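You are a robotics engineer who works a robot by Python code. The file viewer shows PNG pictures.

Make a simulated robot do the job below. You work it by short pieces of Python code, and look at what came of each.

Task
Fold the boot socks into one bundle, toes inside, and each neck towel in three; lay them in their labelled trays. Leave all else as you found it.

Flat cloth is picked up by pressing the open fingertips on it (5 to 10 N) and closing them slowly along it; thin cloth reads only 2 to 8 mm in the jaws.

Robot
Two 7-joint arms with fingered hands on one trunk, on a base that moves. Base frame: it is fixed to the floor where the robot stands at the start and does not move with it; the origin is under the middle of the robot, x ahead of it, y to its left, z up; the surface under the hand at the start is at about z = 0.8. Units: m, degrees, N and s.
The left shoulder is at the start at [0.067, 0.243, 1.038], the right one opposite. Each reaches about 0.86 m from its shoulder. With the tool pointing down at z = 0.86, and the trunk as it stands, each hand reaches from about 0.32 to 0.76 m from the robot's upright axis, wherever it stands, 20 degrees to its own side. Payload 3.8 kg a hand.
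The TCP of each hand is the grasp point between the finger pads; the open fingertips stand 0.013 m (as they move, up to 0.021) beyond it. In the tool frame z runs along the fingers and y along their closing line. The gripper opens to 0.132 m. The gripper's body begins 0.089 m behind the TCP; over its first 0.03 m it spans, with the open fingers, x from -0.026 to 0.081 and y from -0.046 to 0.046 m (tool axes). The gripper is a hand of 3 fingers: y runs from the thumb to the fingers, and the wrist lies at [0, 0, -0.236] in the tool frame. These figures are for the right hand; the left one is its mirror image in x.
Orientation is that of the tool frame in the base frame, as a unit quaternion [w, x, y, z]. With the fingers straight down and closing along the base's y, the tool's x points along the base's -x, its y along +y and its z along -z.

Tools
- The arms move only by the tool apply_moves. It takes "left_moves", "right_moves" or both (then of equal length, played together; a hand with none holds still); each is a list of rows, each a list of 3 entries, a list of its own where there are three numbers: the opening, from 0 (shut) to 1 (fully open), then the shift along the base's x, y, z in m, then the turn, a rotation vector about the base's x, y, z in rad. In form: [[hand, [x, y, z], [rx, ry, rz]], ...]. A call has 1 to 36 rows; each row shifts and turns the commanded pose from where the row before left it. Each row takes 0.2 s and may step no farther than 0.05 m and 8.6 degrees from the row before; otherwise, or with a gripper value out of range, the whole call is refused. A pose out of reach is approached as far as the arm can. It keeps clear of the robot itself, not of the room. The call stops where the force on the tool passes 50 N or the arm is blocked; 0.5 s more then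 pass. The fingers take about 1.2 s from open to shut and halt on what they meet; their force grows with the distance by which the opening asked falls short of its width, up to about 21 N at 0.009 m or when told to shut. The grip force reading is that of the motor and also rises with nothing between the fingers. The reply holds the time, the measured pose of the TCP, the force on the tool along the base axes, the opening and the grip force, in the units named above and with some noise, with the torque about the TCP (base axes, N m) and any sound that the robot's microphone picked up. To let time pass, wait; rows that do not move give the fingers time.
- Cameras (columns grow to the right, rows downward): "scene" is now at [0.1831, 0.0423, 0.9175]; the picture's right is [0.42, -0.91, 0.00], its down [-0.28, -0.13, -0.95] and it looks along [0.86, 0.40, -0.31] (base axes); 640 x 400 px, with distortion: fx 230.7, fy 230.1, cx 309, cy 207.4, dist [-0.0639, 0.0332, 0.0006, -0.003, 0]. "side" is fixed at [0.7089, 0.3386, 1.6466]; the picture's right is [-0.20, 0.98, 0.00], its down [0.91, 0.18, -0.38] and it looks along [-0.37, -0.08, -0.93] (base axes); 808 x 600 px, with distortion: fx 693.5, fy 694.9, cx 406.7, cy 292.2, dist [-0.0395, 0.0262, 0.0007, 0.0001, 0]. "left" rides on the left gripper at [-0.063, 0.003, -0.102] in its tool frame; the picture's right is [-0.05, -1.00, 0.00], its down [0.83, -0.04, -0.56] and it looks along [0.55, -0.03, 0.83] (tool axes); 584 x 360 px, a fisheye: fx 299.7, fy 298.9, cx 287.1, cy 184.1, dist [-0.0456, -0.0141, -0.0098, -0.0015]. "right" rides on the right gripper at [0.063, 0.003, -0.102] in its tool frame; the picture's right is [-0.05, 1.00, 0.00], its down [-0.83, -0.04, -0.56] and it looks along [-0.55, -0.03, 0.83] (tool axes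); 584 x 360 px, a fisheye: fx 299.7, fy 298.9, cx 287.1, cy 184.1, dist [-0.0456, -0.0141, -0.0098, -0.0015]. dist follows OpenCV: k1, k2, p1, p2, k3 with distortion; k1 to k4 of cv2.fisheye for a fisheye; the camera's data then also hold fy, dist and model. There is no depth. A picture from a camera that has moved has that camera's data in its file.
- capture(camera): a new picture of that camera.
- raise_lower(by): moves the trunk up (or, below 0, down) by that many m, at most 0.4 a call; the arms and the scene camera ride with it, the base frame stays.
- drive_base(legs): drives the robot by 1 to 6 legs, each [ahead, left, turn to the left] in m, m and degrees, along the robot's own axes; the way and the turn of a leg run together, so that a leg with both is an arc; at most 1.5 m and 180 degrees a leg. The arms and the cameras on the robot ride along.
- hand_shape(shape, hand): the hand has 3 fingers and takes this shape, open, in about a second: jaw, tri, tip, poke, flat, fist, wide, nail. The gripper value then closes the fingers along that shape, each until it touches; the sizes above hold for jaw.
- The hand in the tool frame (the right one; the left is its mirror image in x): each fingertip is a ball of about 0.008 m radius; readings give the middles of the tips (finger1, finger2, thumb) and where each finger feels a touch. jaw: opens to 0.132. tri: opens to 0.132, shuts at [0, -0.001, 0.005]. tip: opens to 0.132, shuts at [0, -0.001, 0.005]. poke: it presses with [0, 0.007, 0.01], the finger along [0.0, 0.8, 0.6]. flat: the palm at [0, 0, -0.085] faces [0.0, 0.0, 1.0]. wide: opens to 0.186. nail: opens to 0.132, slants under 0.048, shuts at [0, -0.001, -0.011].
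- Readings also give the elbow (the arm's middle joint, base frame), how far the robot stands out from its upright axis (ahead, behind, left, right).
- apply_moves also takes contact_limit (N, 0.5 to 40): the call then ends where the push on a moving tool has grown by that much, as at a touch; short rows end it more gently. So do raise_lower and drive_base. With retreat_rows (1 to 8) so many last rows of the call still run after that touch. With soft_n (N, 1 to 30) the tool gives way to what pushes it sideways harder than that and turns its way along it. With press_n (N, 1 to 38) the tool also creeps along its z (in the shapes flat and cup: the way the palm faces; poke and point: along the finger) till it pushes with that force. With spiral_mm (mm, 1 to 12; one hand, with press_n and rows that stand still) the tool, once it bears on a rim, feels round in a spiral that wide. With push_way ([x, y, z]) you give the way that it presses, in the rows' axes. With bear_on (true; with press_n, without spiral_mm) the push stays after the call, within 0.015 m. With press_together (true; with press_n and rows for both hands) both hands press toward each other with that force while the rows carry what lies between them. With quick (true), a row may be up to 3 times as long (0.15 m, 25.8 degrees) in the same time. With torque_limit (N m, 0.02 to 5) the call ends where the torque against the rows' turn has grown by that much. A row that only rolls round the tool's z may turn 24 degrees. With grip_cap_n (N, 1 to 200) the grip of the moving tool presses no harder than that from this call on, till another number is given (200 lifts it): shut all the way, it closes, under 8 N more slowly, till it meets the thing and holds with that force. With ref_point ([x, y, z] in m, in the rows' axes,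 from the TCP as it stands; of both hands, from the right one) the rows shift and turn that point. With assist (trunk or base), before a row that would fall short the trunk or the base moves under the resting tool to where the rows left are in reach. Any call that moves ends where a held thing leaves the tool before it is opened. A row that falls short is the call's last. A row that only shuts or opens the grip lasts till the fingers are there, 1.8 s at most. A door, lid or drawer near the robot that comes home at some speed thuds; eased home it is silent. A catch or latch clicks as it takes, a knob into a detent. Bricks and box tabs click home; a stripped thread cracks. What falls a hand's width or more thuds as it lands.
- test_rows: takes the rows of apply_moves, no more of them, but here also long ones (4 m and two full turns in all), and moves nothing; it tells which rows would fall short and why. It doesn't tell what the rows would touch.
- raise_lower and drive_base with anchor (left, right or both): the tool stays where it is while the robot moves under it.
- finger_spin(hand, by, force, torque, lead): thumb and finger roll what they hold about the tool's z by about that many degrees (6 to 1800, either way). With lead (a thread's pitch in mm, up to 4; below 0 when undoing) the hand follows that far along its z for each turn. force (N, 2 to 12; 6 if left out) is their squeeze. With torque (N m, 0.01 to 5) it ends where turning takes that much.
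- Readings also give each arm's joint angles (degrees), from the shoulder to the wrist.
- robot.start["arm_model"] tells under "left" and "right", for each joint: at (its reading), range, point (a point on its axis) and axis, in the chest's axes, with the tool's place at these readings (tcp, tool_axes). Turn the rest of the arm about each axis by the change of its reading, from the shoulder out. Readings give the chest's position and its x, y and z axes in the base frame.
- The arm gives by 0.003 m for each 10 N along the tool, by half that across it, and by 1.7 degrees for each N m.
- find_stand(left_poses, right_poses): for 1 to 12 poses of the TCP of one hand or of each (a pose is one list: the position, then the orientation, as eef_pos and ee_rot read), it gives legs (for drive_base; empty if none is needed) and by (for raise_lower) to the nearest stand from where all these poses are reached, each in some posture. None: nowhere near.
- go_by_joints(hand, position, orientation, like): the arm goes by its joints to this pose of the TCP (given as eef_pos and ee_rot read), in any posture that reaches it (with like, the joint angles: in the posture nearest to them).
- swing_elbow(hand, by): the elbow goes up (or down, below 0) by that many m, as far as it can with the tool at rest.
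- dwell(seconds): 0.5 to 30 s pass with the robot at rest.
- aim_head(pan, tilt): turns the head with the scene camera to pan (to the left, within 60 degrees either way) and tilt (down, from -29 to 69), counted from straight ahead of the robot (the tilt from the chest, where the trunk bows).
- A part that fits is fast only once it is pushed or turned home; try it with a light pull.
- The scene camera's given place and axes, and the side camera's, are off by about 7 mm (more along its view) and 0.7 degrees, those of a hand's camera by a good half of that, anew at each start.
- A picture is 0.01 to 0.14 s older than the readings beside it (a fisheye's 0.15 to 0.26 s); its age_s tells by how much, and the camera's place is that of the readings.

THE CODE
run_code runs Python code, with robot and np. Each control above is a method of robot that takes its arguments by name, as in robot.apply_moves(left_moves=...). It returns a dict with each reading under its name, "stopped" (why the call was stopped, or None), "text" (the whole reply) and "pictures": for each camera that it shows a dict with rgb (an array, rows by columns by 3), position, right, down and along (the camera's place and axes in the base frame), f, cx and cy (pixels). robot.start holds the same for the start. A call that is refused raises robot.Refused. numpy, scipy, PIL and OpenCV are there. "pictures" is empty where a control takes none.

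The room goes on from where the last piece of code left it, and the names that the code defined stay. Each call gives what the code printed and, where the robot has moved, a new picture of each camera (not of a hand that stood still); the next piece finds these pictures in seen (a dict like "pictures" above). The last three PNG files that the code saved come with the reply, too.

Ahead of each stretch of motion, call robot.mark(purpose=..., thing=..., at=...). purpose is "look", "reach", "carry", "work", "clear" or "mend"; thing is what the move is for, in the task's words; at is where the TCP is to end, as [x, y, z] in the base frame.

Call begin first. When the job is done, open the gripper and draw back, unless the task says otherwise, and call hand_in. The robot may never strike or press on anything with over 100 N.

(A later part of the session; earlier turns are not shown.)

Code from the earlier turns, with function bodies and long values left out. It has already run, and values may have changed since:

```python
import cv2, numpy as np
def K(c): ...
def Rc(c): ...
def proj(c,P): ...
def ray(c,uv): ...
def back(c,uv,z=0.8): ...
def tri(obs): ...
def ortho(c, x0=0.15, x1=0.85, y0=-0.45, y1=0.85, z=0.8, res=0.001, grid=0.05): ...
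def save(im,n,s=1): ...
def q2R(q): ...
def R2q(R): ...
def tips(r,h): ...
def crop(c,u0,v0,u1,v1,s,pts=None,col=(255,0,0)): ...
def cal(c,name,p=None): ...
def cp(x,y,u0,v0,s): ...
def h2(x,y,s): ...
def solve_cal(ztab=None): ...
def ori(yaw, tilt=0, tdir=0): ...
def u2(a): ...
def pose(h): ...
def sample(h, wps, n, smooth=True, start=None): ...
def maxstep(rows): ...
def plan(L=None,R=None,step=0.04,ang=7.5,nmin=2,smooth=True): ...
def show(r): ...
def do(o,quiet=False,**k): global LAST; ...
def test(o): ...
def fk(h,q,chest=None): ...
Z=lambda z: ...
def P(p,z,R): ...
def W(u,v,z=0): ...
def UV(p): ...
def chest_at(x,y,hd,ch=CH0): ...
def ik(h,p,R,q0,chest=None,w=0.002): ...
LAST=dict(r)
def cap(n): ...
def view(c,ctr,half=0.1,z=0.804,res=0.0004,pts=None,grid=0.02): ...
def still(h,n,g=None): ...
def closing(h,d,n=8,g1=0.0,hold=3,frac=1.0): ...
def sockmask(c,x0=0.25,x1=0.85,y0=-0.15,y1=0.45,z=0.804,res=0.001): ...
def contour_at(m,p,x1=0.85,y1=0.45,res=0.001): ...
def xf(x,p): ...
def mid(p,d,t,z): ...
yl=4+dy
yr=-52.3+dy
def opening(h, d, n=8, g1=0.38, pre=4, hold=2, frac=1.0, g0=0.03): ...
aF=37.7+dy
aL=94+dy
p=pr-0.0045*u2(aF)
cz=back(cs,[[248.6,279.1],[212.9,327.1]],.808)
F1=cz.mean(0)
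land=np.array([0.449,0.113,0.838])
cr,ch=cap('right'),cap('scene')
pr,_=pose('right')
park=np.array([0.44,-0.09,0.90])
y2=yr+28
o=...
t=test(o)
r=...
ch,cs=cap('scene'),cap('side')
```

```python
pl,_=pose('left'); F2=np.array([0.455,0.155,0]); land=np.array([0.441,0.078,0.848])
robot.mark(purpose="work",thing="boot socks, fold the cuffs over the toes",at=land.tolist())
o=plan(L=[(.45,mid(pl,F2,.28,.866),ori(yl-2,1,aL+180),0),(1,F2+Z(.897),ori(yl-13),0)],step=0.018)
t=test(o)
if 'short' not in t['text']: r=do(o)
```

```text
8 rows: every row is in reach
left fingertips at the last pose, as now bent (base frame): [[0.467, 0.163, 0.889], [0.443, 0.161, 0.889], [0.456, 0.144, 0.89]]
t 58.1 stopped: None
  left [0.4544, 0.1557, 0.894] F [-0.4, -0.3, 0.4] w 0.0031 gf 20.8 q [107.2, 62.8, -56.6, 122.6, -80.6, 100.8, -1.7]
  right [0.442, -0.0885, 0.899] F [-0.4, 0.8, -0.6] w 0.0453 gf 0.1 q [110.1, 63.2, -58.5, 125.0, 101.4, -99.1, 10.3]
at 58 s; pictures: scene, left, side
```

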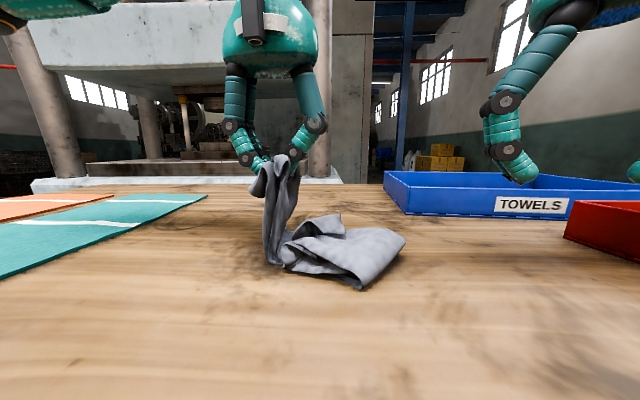

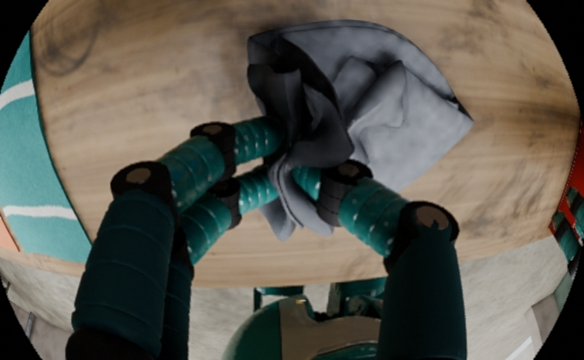

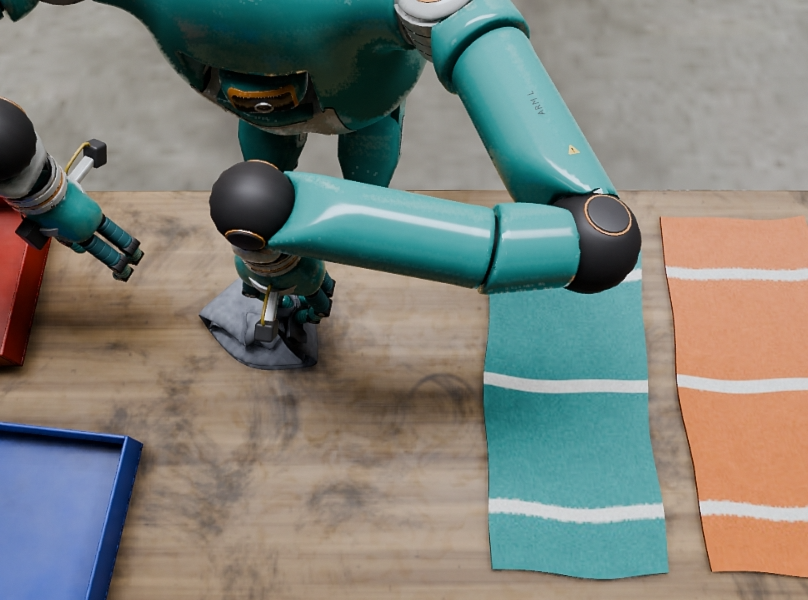

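```python
pl,_=pose('left'); land=np.array([0.445,0.068,0.849])
o=plan(L=[(.5,mid(pl,land,.6,.884),ori(yl-23),0),(1,land,ori(yl-30),0)],step=0.016)
t=test(o)
if 'short' not in t['text']: r=do(o)
cl,ch,cs=cap('left'),cap('scene'),cap('side')
save(np.vstack([crop(cl,150,20,410,260,4),crop(ch,220,170,480,320,4)]),'a.png')
```

```text
8 rows: every row is in reach
left fingertips at the last pose, as now bent (base frame): [[0.459, 0.072, 0.844], [0.435, 0.077, 0.843], [0.443, 0.056, 0.846]]
t 60.2 stopped: None
  left [0.445, 0.0668, 0.8501] F [0.7, 0.3, -0.3] w 0.003 gf 20.9 q [108.0, 46.7, -63.4, 117.7, -88.7, 98.0, -9.4]
  right [0.442, -0.0886, 0.8989] F [0.6, 0.2, 0.5] w 0.0453 gf 0.1 q [109.9, 63.2, -58.6, 125.0, 101.2, -99.0, 10.2]
at 60 s; pictures: scene, left, side, a.png
```

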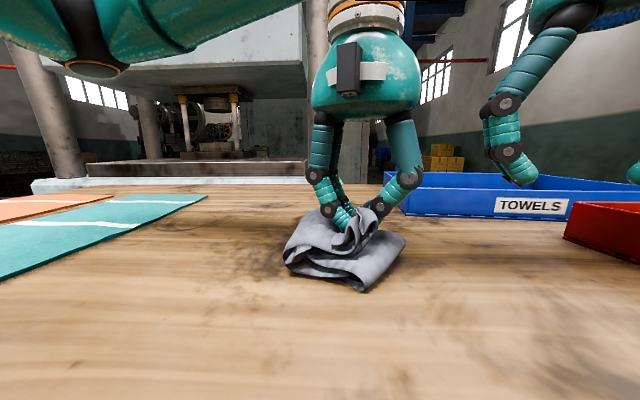

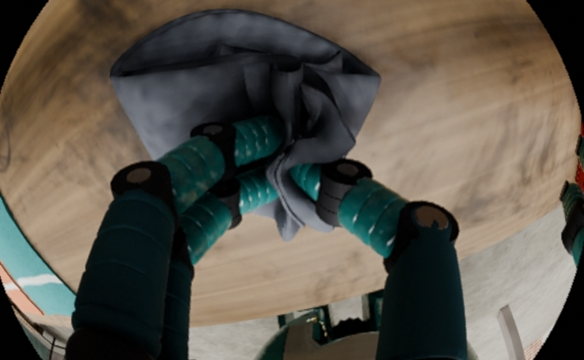

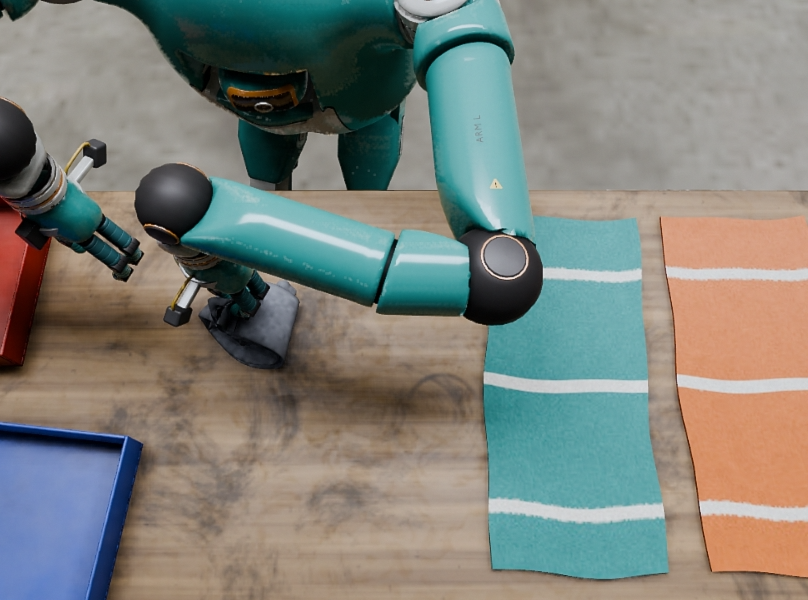

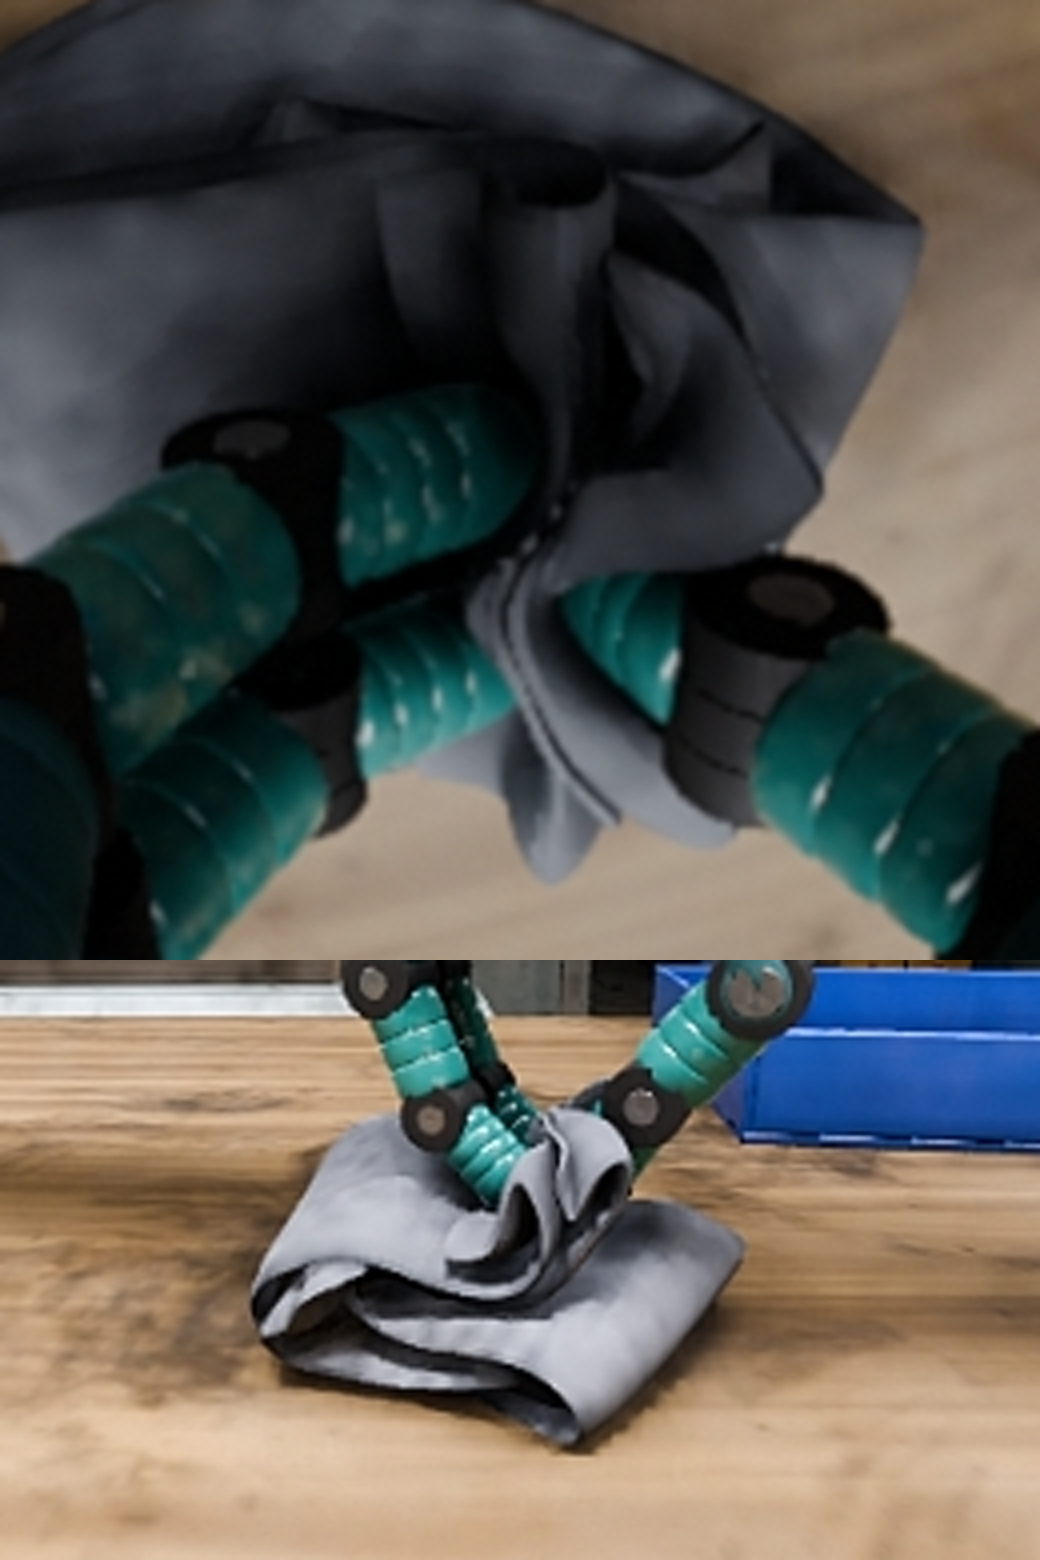

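```python
pl,_=pose('left'); pr,Rr=pose('right'); y3=yl-30; f=u2(90+y3+180)
robot.mark(purpose="work",thing="boot socks, stroke the cuffs flat",at=(pl+0.06*f+Z(.03)).tolist())
o=plan(L=[(.25,pl+0.014*f+Z(-.002),ori(y3),.22),(.55,pl+0.04*f+Z(-.004),ori(y3),.25),(.8,pl+0.062*f+Z(-.002),ori(y3),.25),(1,pl+0.068*f+Z(.03),ori(y3),.25)],
       R=[(.5,pr+np.array([0,-.06,.01]),Rr,.35),(1,pr+np.array([0,-.075,.015]),Rr,.35)],step=0.014,nmin=12)
t=test(o)
if 'short' not in t['text']: r=do(o)
cl,ch,cs=cap('left'),cap('scene'),cap('side')
save(np.vstack([crop(cl,60,20,320,260,4),crop(ch,220,170,480,320,4)]),'a.png')
```

```text
16 rows: every row is in reach
left fingertips at the last pose, as now bent (base frame): [[0.442, 0.006, 0.874], [0.419, 0.011, 0.874], [0.426, -0.01, 0.876]]
right fingertips at the last pose, as now bent (base frame): [[0.436, -0.131, 0.91], [0.459, -0.136, 0.91], [0.434, -0.195, 0.911]]
t 64.0 stopped: None
  left [0.429, 0.0007, 0.8796] F [-0.4, 0.6, -0.6] w 0.0333 gf 0.0 q [116.3, 36.2, -65.0, 111.3, -85.4, 98.6, -3.1]
  right [0.4419, -0.1643, 0.9146] F [-0.1, 0.7, 0.1] w 0.0453 gf 0.0 q [105.5, 77.7, -53.3, 127.8, 105.2, -99.4, -0.8]
at 64 s; pictures: scene, right, left, side, a.png
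```

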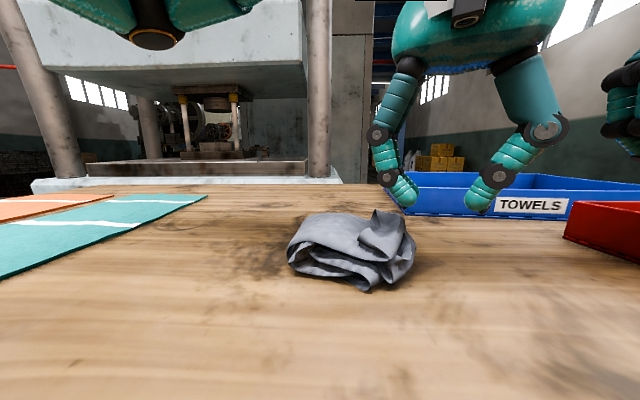

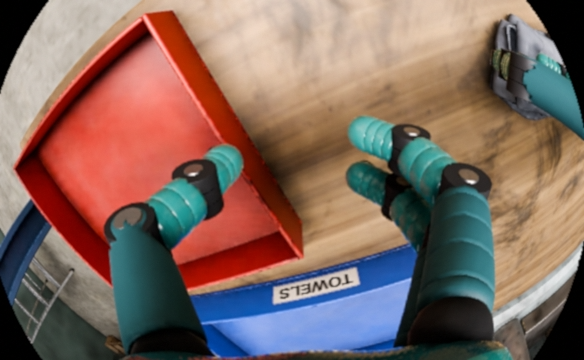

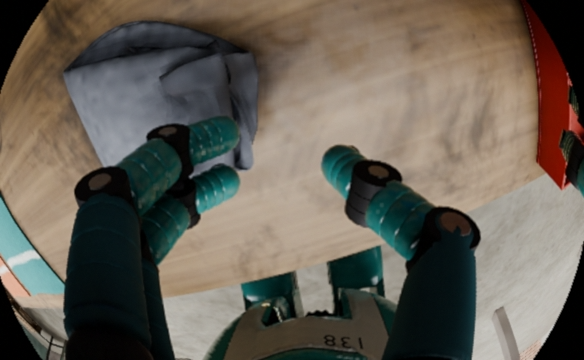

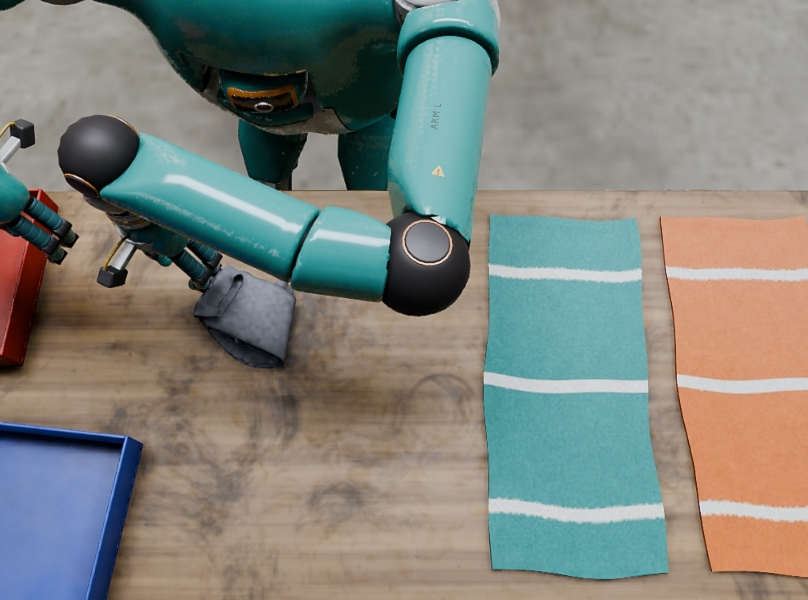

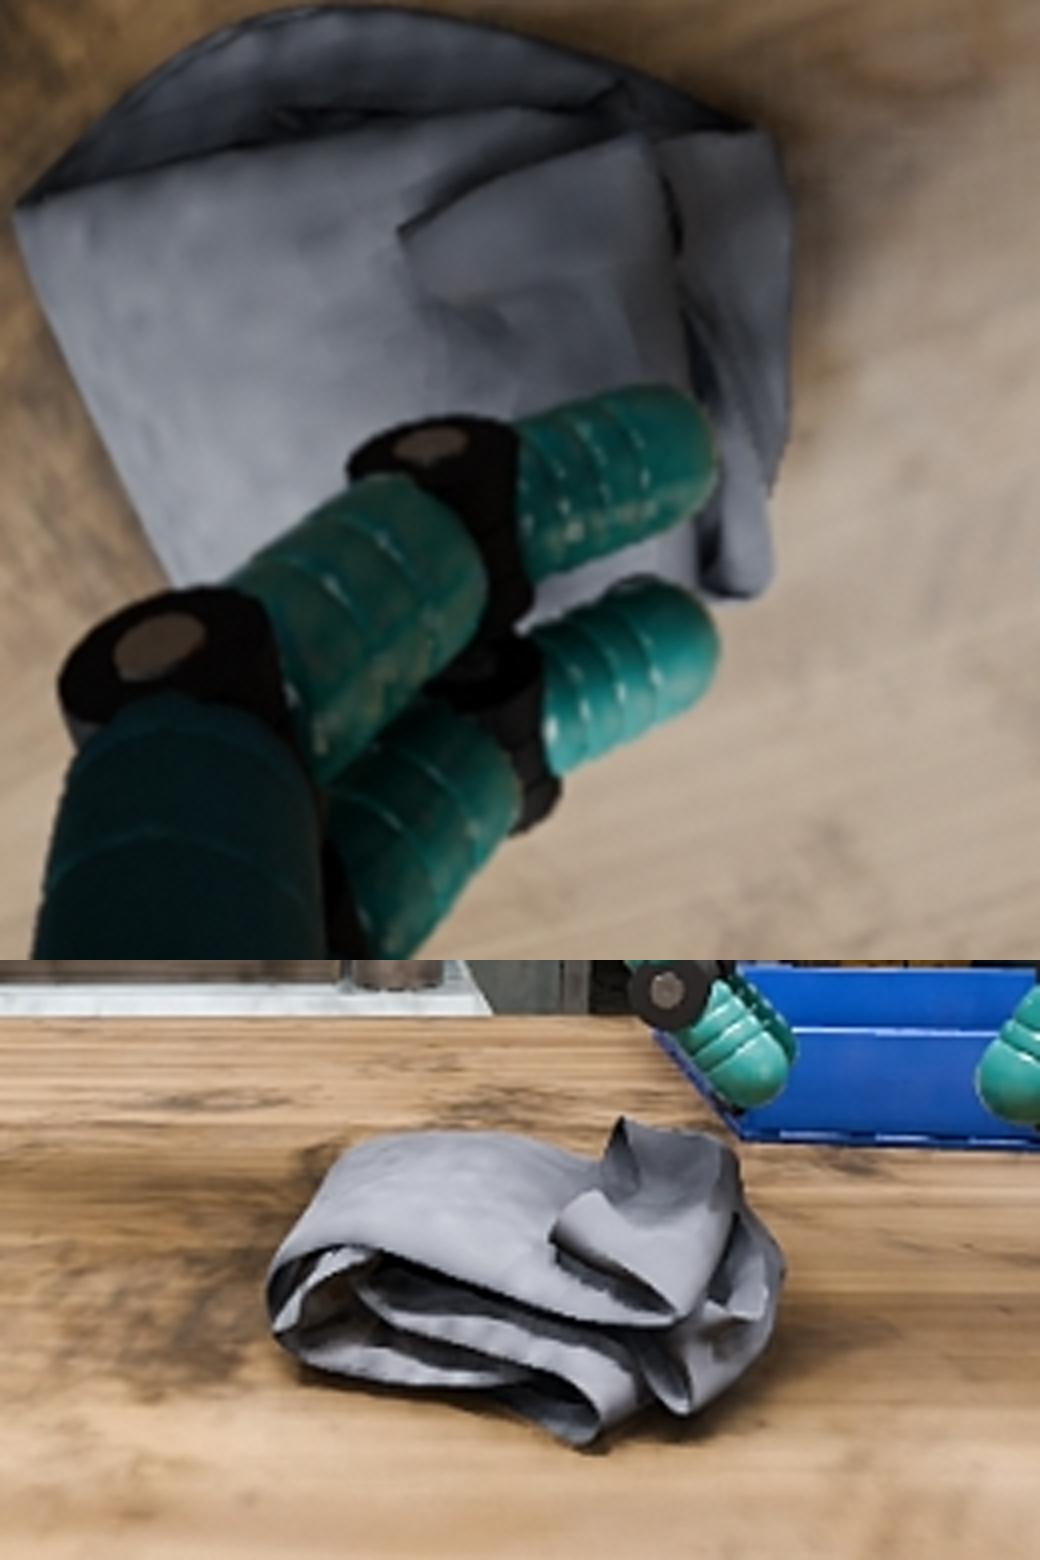

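```python
b=np.array([0.455,0.08,0])
save(np.hstack([view(cs,b,0.1,.815,0.0004),view(cl,b,0.1,.815,0.0004)]),'a.png')
save(np.vstack([crop(cs,170,240,330,390,6)]),'b.png')
print('F2 far top',tri([(cs,[284,362]),(cl,[64,72])]))
print('cuff near',tri([(ch,[391,283]),(cl,[251,169])]))
print('F1 near', back(ch,[[366,292],[290,268],[316,281]],.803))
```

```text
F2 far top [0.5026 0.1403 0.8196]
cuff near [0.3921 0.0335 0.8127]
F1 near [[0.3917 0.0551 0.803 ]
 [0.4132 0.126  0.803 ]
 [0.3977 0.0972 0.803 ]]
at 64 s; pictures: a.png, b.png
```

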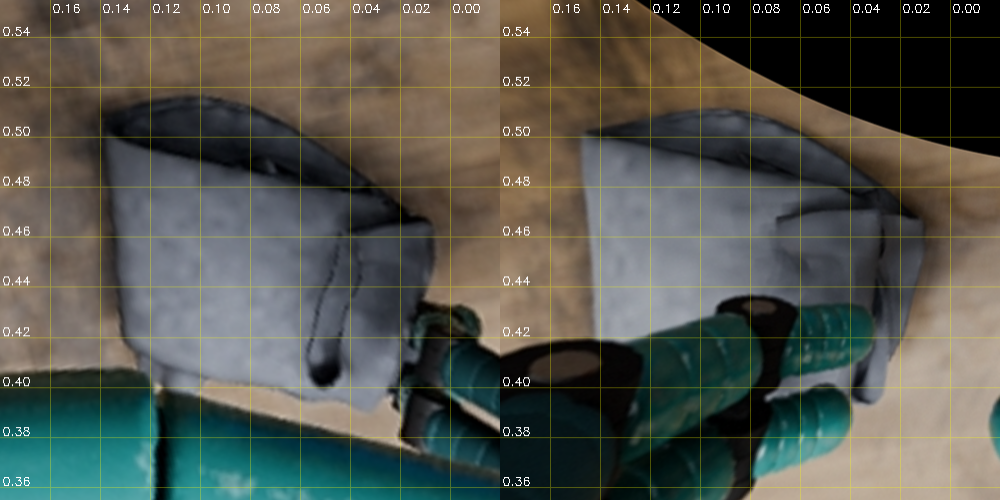

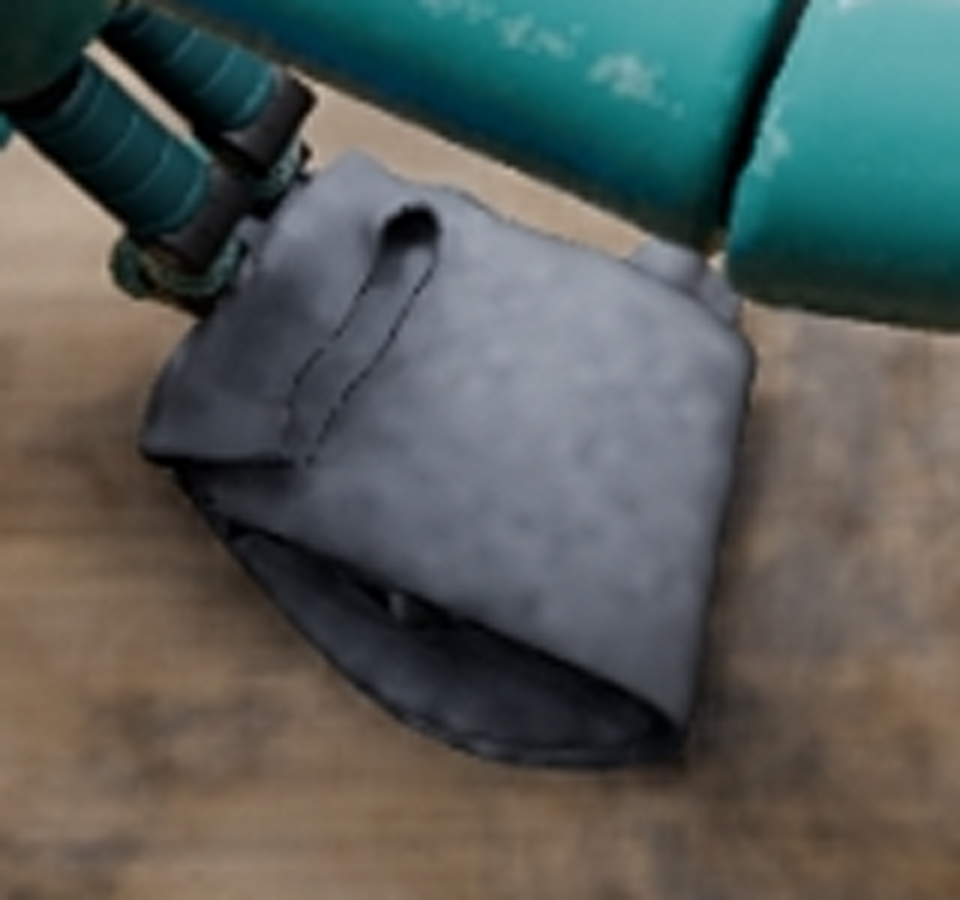

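```python
pl,_=pose('left'); pr,_=pose('right'); bc=np.array([0.4445,0.079,0])
robot.mark(purpose="reach",thing="sock bundle",at=[0.4445,0.079,0.815])
o=plan(L=[(.3,pl+np.array([0.005,0.07,0.035]),ori(0),.28),(1,np.array([0.47,0.33,0.94]),ori(70),.3)],
       R=[(.3,pr+np.array([0,0.02,0.0]),ori(-12),.6),(.85,bc+np.array([0,-0.02,.90]),ori(-10),1.0),(1,bc+Z(.872),ori(-10),1.0)],step=0.045)
t=test(o)
if 'short' not in t['text']: r=do(o)
cr,ch,cs=cap('right'),cap('scene'),cap('side')
save(view(cr,bc,0.11,.815,0.0003,pts=tips(LAST,'right')),'a.png')
```

```text
14 rows: every row is in reach
left fingertips at the last pose, as now bent (base frame): [[0.452, 0.351, 0.935], [0.443, 0.329, 0.935], [0.495, 0.322, 0.936]]
right fingertips at the last pose, as now bent (base frame): [[0.437, 0.112, 0.868], [0.461, 0.107, 0.868], [0.438, 0.048, 0.869]]
t 67.2 stopped: None
  left [0.4692, 0.3321, 0.9399] F [-0.3, 0.7, 0.5] w 0.0386 gf 0.0 q [108.9, 95.4, -60.8, 119.1, -71.5, 96.9, 32.5]
  right [0.4433, 0.0782, 0.8727] F [-1.1, -0.2, 0.1] w 0.1315 gf 0.1 q [117.3, 33.2, -67.0, 105.4, 93.6, -96.9, 18.2]
at 67 s; pictures: scene, right, left, side, a.png
```

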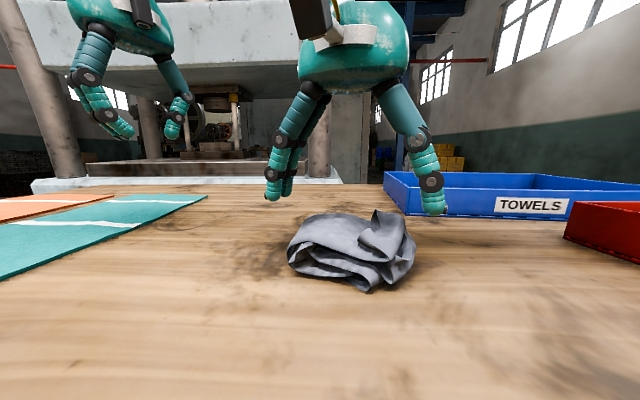

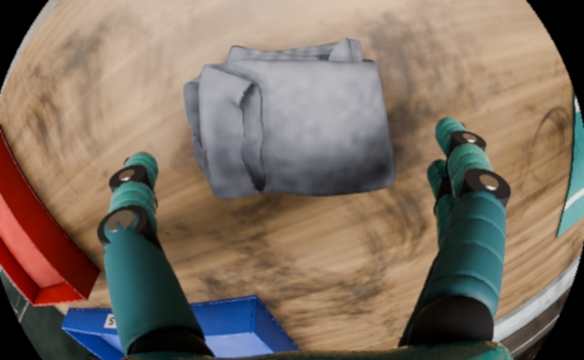

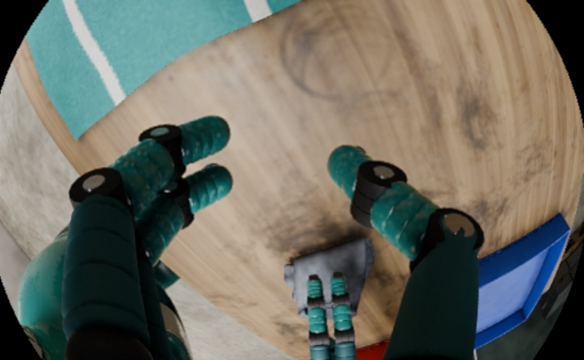

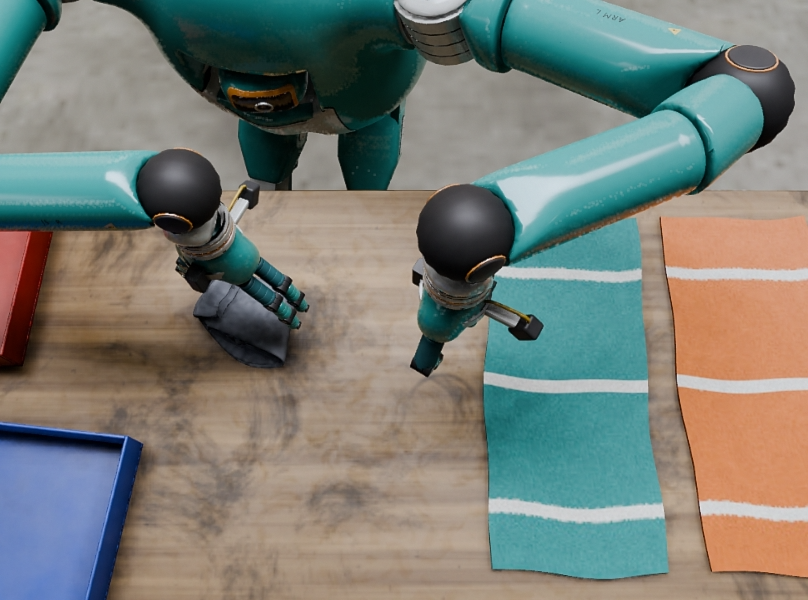

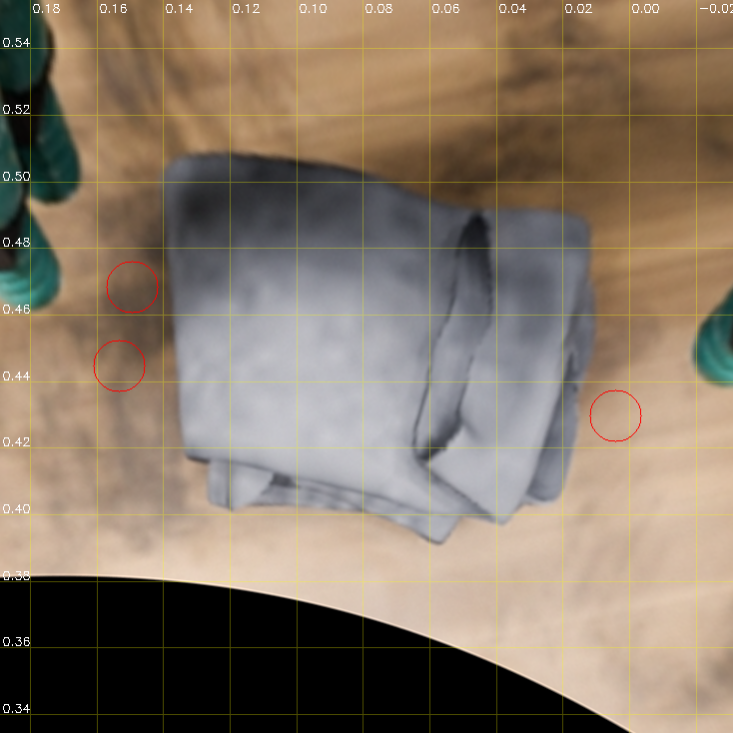

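```python
bc=np.array([0.448,0.0765,0])
r=do(plan(R=[(.6,bc+Z(.83),ori(-7),1.0),(1,bc+Z(.8145),ori(-7),1.0)],step=0.02))
r=do(dict(right_moves=closing('right',np.zeros(3),n=8,g1=0.52,hold=1)))
cr,ch=cap('right'),cap('scene')
save(np.vstack([crop(cr,130,20,450,260,3.25),crop(ch,220,170,480,320,4)]),'a.png')
```

```text
t 68.5 stopped: None
  left [0.4696, 0.3327, 0.941] F [0.6, 0.4, 1.2] w 0.0386 gf 0.1 q [108.9, 95.2, -60.8, 119.2, -71.6, 97.0, 32.5]
  right [0.4483, 0.0777, 0.8152] F [1.1, 0.2, -0.1] w 0.1315 gf 0.0 q [112.1, 32.1, -71.2, 105.0, 87.2, -93.4, 14.0]
t 72.2 stopped: None
  left [0.4696, 0.3327, 0.941] F [0.1, -0.2, 0.8] w 0.0386 gf 0.1 q [108.9, 95.2, -60.8, 119.2, -71.6, 97.0, 32.5]
  right [0.4482, 0.0779, 0.8148] F [0.9, -1.0, 0.3] w 0.0683 gf 0.0 q [112.0, 32.0, -71.2, 105.0, 87.1, -93.4, 14.0]
at 72 s; pictures: scene, right, side, a.png
```

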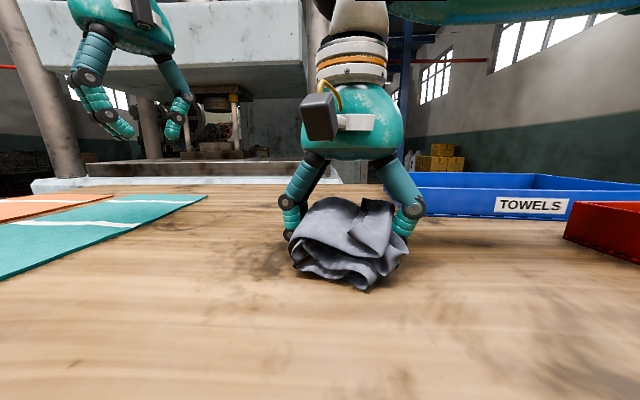

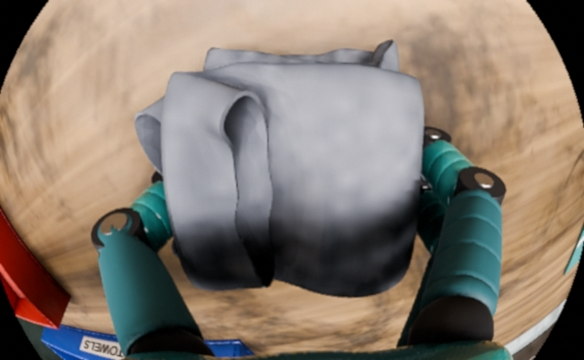

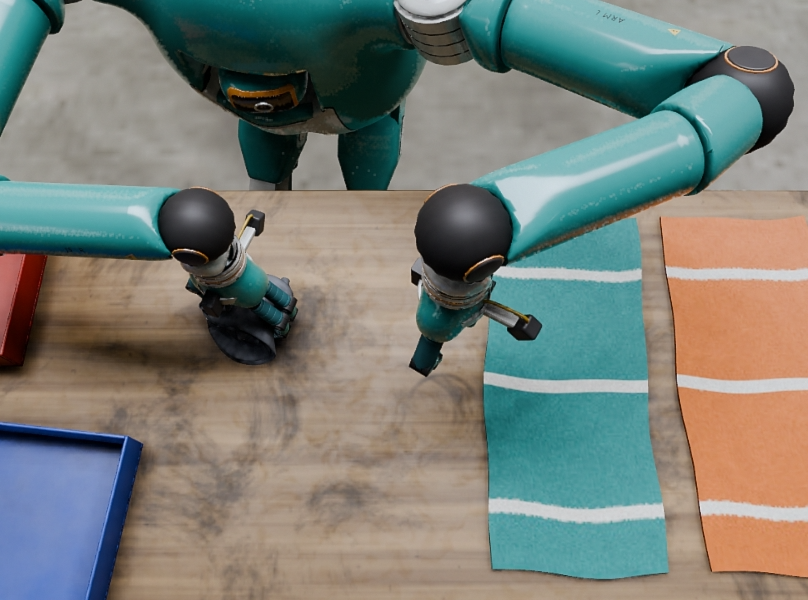

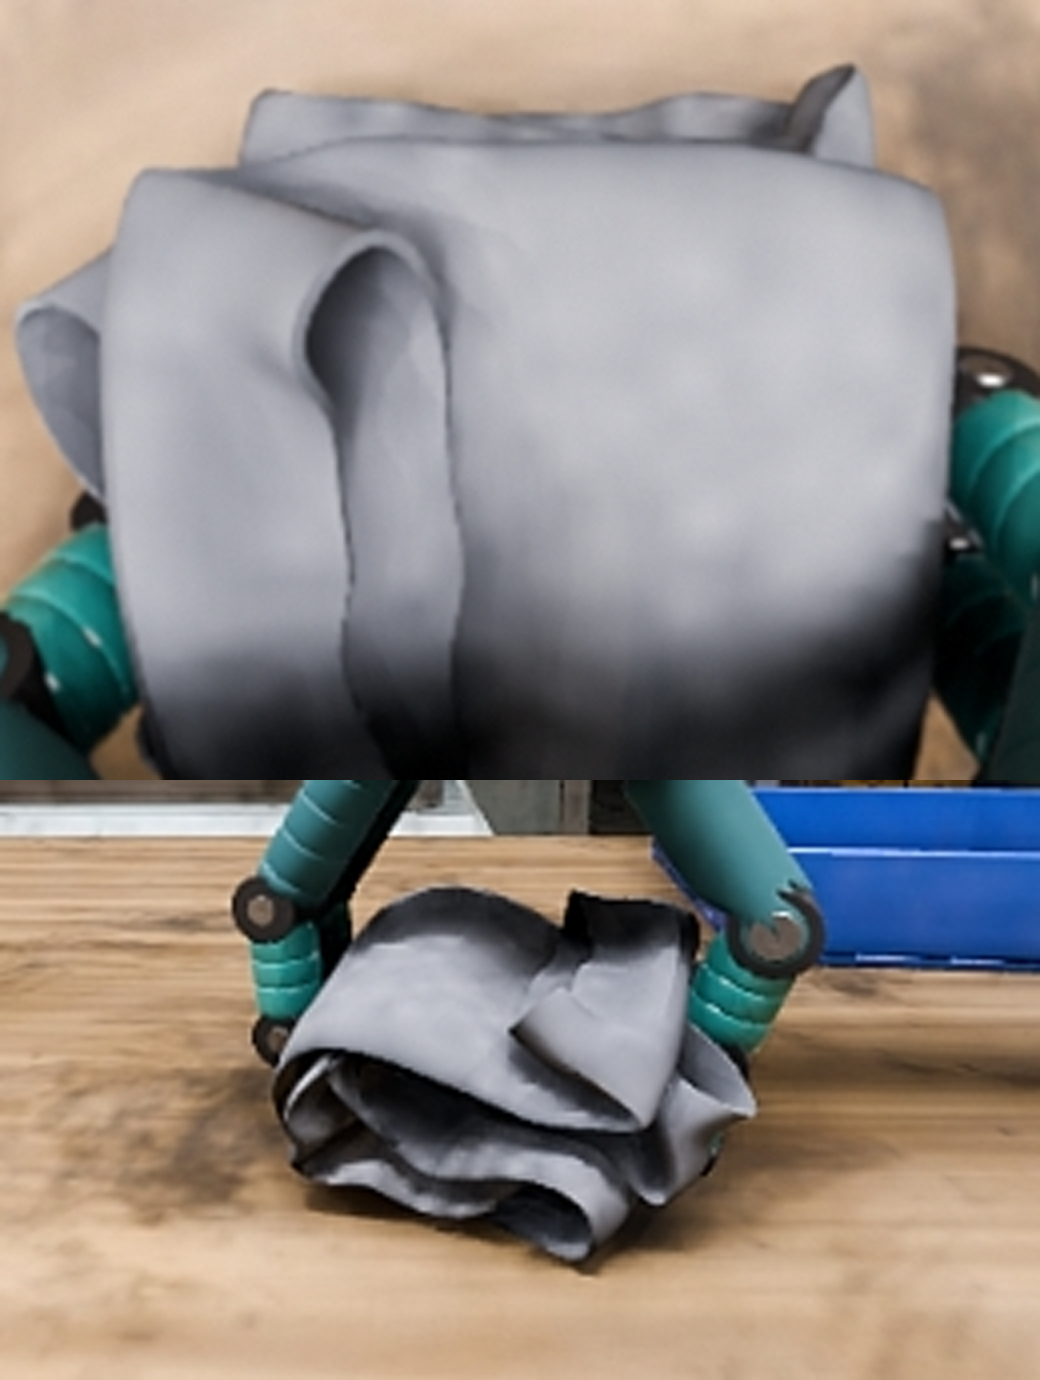

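```python
robot.mark(purpose="carry",thing="sock bundle to the SOCKS tray",at=[0.478,-0.325,0.82])
rows=closing('right',np.zeros(3),n=3,g1=0.39,hold=1)+[[0.39,[0,0,0.008],[0,0,0]] for _ in range(2)]+[[0.39,[0,0,0.015],[0,0,0]] for _ in range(2)]
r=do(dict(right_moves=rows))
cr,ch=cap('right'),cap('scene')
save(np.vstack([crop(cr,130,20,450,320,3.25),crop(ch,220,130,480,300,4)]),'a.png')
```

```text
t 74.9 stopped: None
  left [0.4695, 0.3328, 0.941] F [0.3, -0.4, 0.3] w 0.0386 gf 0.1 q [109.2, 95.3, -60.6, 119.2, -71.5, 97.3, 32.6]
  right [0.4482, 0.0779, 0.8625] F [-0.1, 0.1, 0.1] w 0.052 gf 0.1 q [116.9, 33.2, -68.2, 104.7, 92.8, -96.3, 14.3]
at 75 s; pictures: scene, right, side, a.png
```

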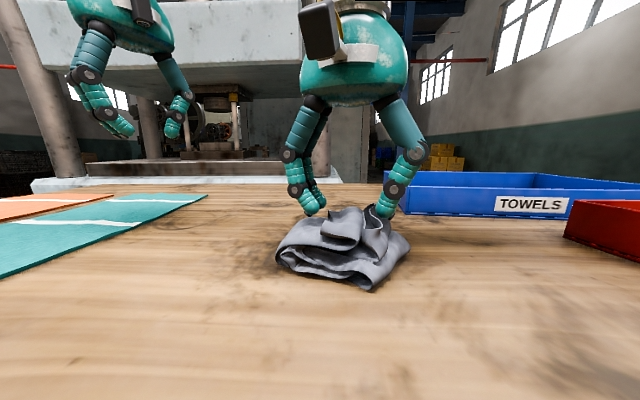

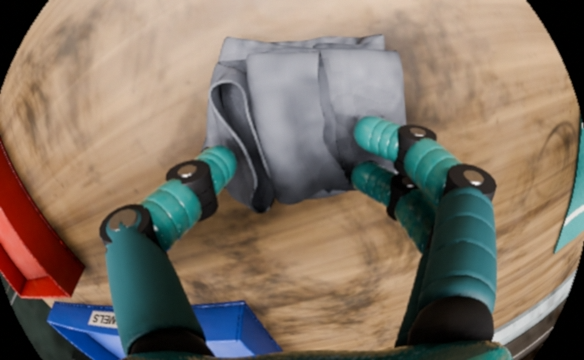

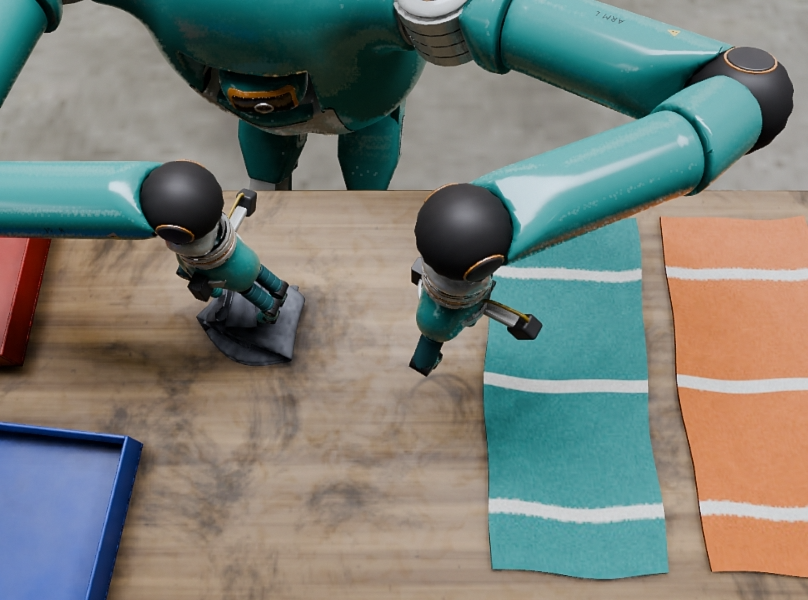

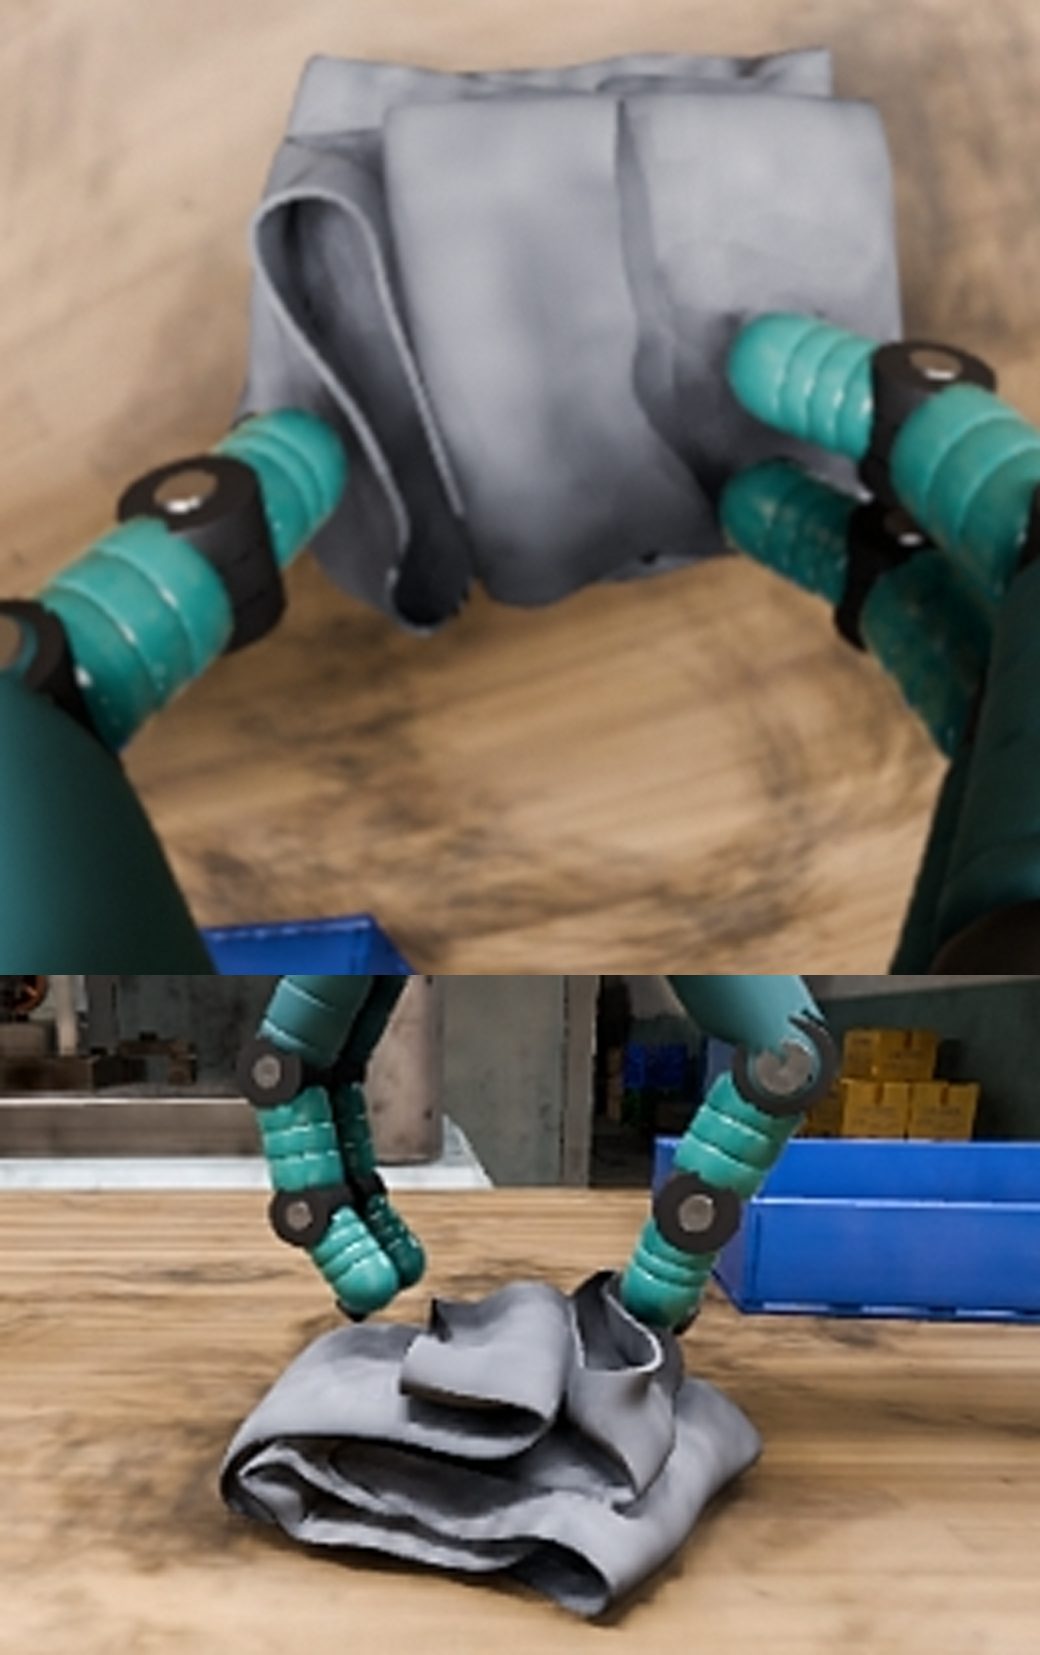

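```python
cs=cap('side')
save(np.hstack([view(cr,bc,0.09,.815,0.0003),view(cr,bc,0.09,.84,0.0003)]),'a.png')
print('roll near', tri([(cr,[401,52]),(ch,[276,256])]))
print('A hem corner', tri([(cr,[320,50]),(ch,[321,231])]))
print('A hem crease', tri([(cr,[249,54]),(ch,[359,239])]))
print('F1 near', tri([(cr,[225,37]),(ch,[370,291])]))
print('roll far', back(cs,[[292,358],[305,298]],.818))
for tl in (10,15,20,25):
    x,e1,e2=ik('right',np.array([0.455,0.13,.82]),ori(-5,tl,265),np.array(LAST['right_joint angles'])); print(tl,np.round(x),e1,e2)
```

```text
roll near [0.4135 0.1421 0.8128]
A hem corner [0.4026 0.0953 0.846 ]
A hem crease [0.3992 0.0648 0.843 ]
F1 near [0.3905 0.0507 0.8044]
roll far [[0.4971 0.1478 0.818 ]
 [0.4167 0.1435 0.818 ]]
10 [ 119.   17.  -75.   85.   91. -100.    9.] 0.003718708657940166 0.001768424812161896
15 [ 121.   14.  -76.   80.   92. -103.    7.] 0.0049482949951027795 0.0024486124101983334
20 [ 122.   10.  -78.   75.   93. -107.    6.] 0.0064826831767259485 0.0032221873870782822
25 [ 123.    6.  -79.   69.   93. -111.    4.] 0.008462207323753704 0.004138794448226825
at 76 s; pictures: a.png
```

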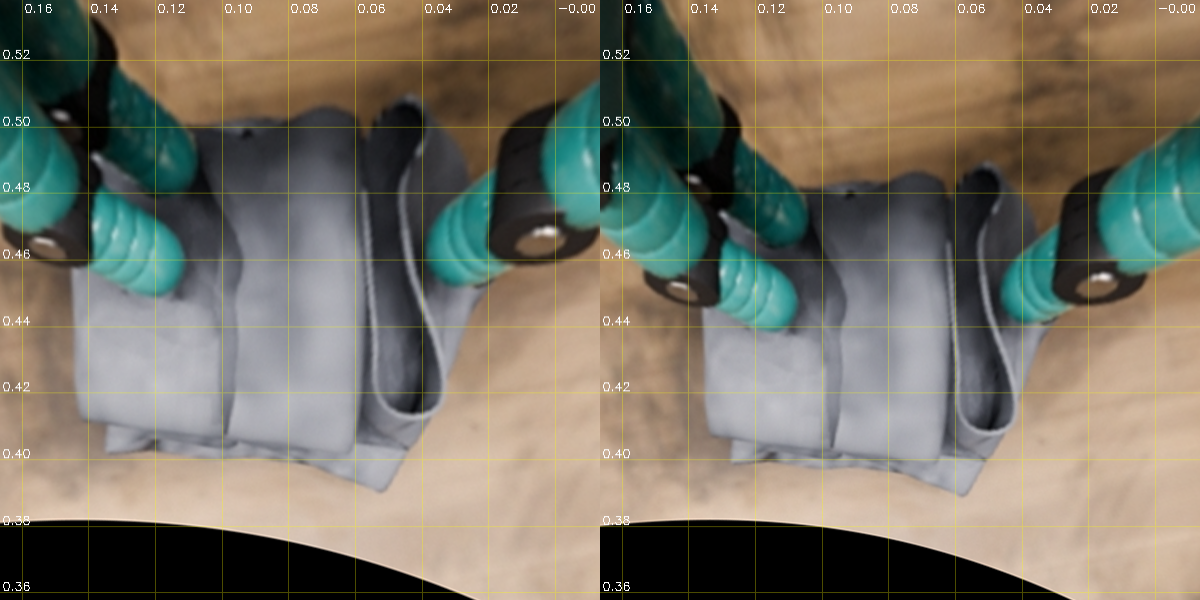

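```python
robot.mark(purpose="mend",thing="sock bundle, firm grip on its rolled end",at=[0.45,0.115,0.821])
def tcp_from(tip,R,w,side):  # side -1: thumb, +1: fingers
    return np.asarray(tip)-R.apply([0,side*(w/2+0.008),0.0045])
pr,_=pose('right'); yb=-3; td=yb+270
th=np.array([0.449,0.097,0.828]); Ra=ori(yb,13,td)
o=plan(R=[(.2,pr+np.array([0,-.003,.018]),ori(-7),.44),(.55,tcp_from(th+[0,.013,.045],ori(yb,10,td),.052,-1),ori(yb,10,td),.39),(.78,tcp_from(th+[0,.011,.02],Ra,.052,-1),Ra,.39),(1,tcp_from(th,Ra,.052,-1),Ra,.39)],step=0.022)
t=test(o)
if 'short' not in t['text']:
    r=do(o,contact_limit=8) if False else do(o)
    r=do(dict(right_moves=still('right',4)),press_n=6); print(r['right_torque'],tips(r,'right'))
cr,ch=cap('right'),cap('scene')
save(np.vstack([crop(cr,130,20,450,320,3.25),crop(ch,200,150,460,310,4)]),'a.png')
```

```text
13 rows: every row is in reach
right fingertips at the last pose, as now bent (base frame): [[0.44, 0.163, 0.811], [0.464, 0.162, 0.811], [0.449, 0.096, 0.827]]
t 78.7 stopped: None
  left [0.4693, 0.3327, 0.9415] F [-0.5, -0.3, -0.5] w 0.0386 gf 0.0 q [109.1, 95.3, -60.6, 119.2, -71.5, 97.2, 32.6]
  right [0.4511, 0.1294, 0.8231] F [0.3, 0.2, 1.8] w 0.052 gf 0.1 q [121.9, 15.9, -77.4, 83.9, 93.1, -100.3, 7.0]
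t 79.8 stopped: None
  left [0.4692, 0.3328, 0.9415] F [-0.5, -0.4, 0.2] w 0.0386 gf 0.0 q [109.1, 95.3, -60.6, 119.2, -71.5, 97.2, 32.6]
  right [0.4514, 0.1299, 0.8213] F [0.4, 1.5, 4.6] w 0.0515 gf 0.1 q [121.7, 15.8, -77.5, 83.9, 92.9, -100.1, 7.0]
[0.01, -0.03, 0.01] [[0.441  0.1614 0.8094]
 [0.4651 0.1609 0.8093]
 [0.4496 0.095  0.8248]]
at 80 s; pictures: scene, right, side, a.png
```

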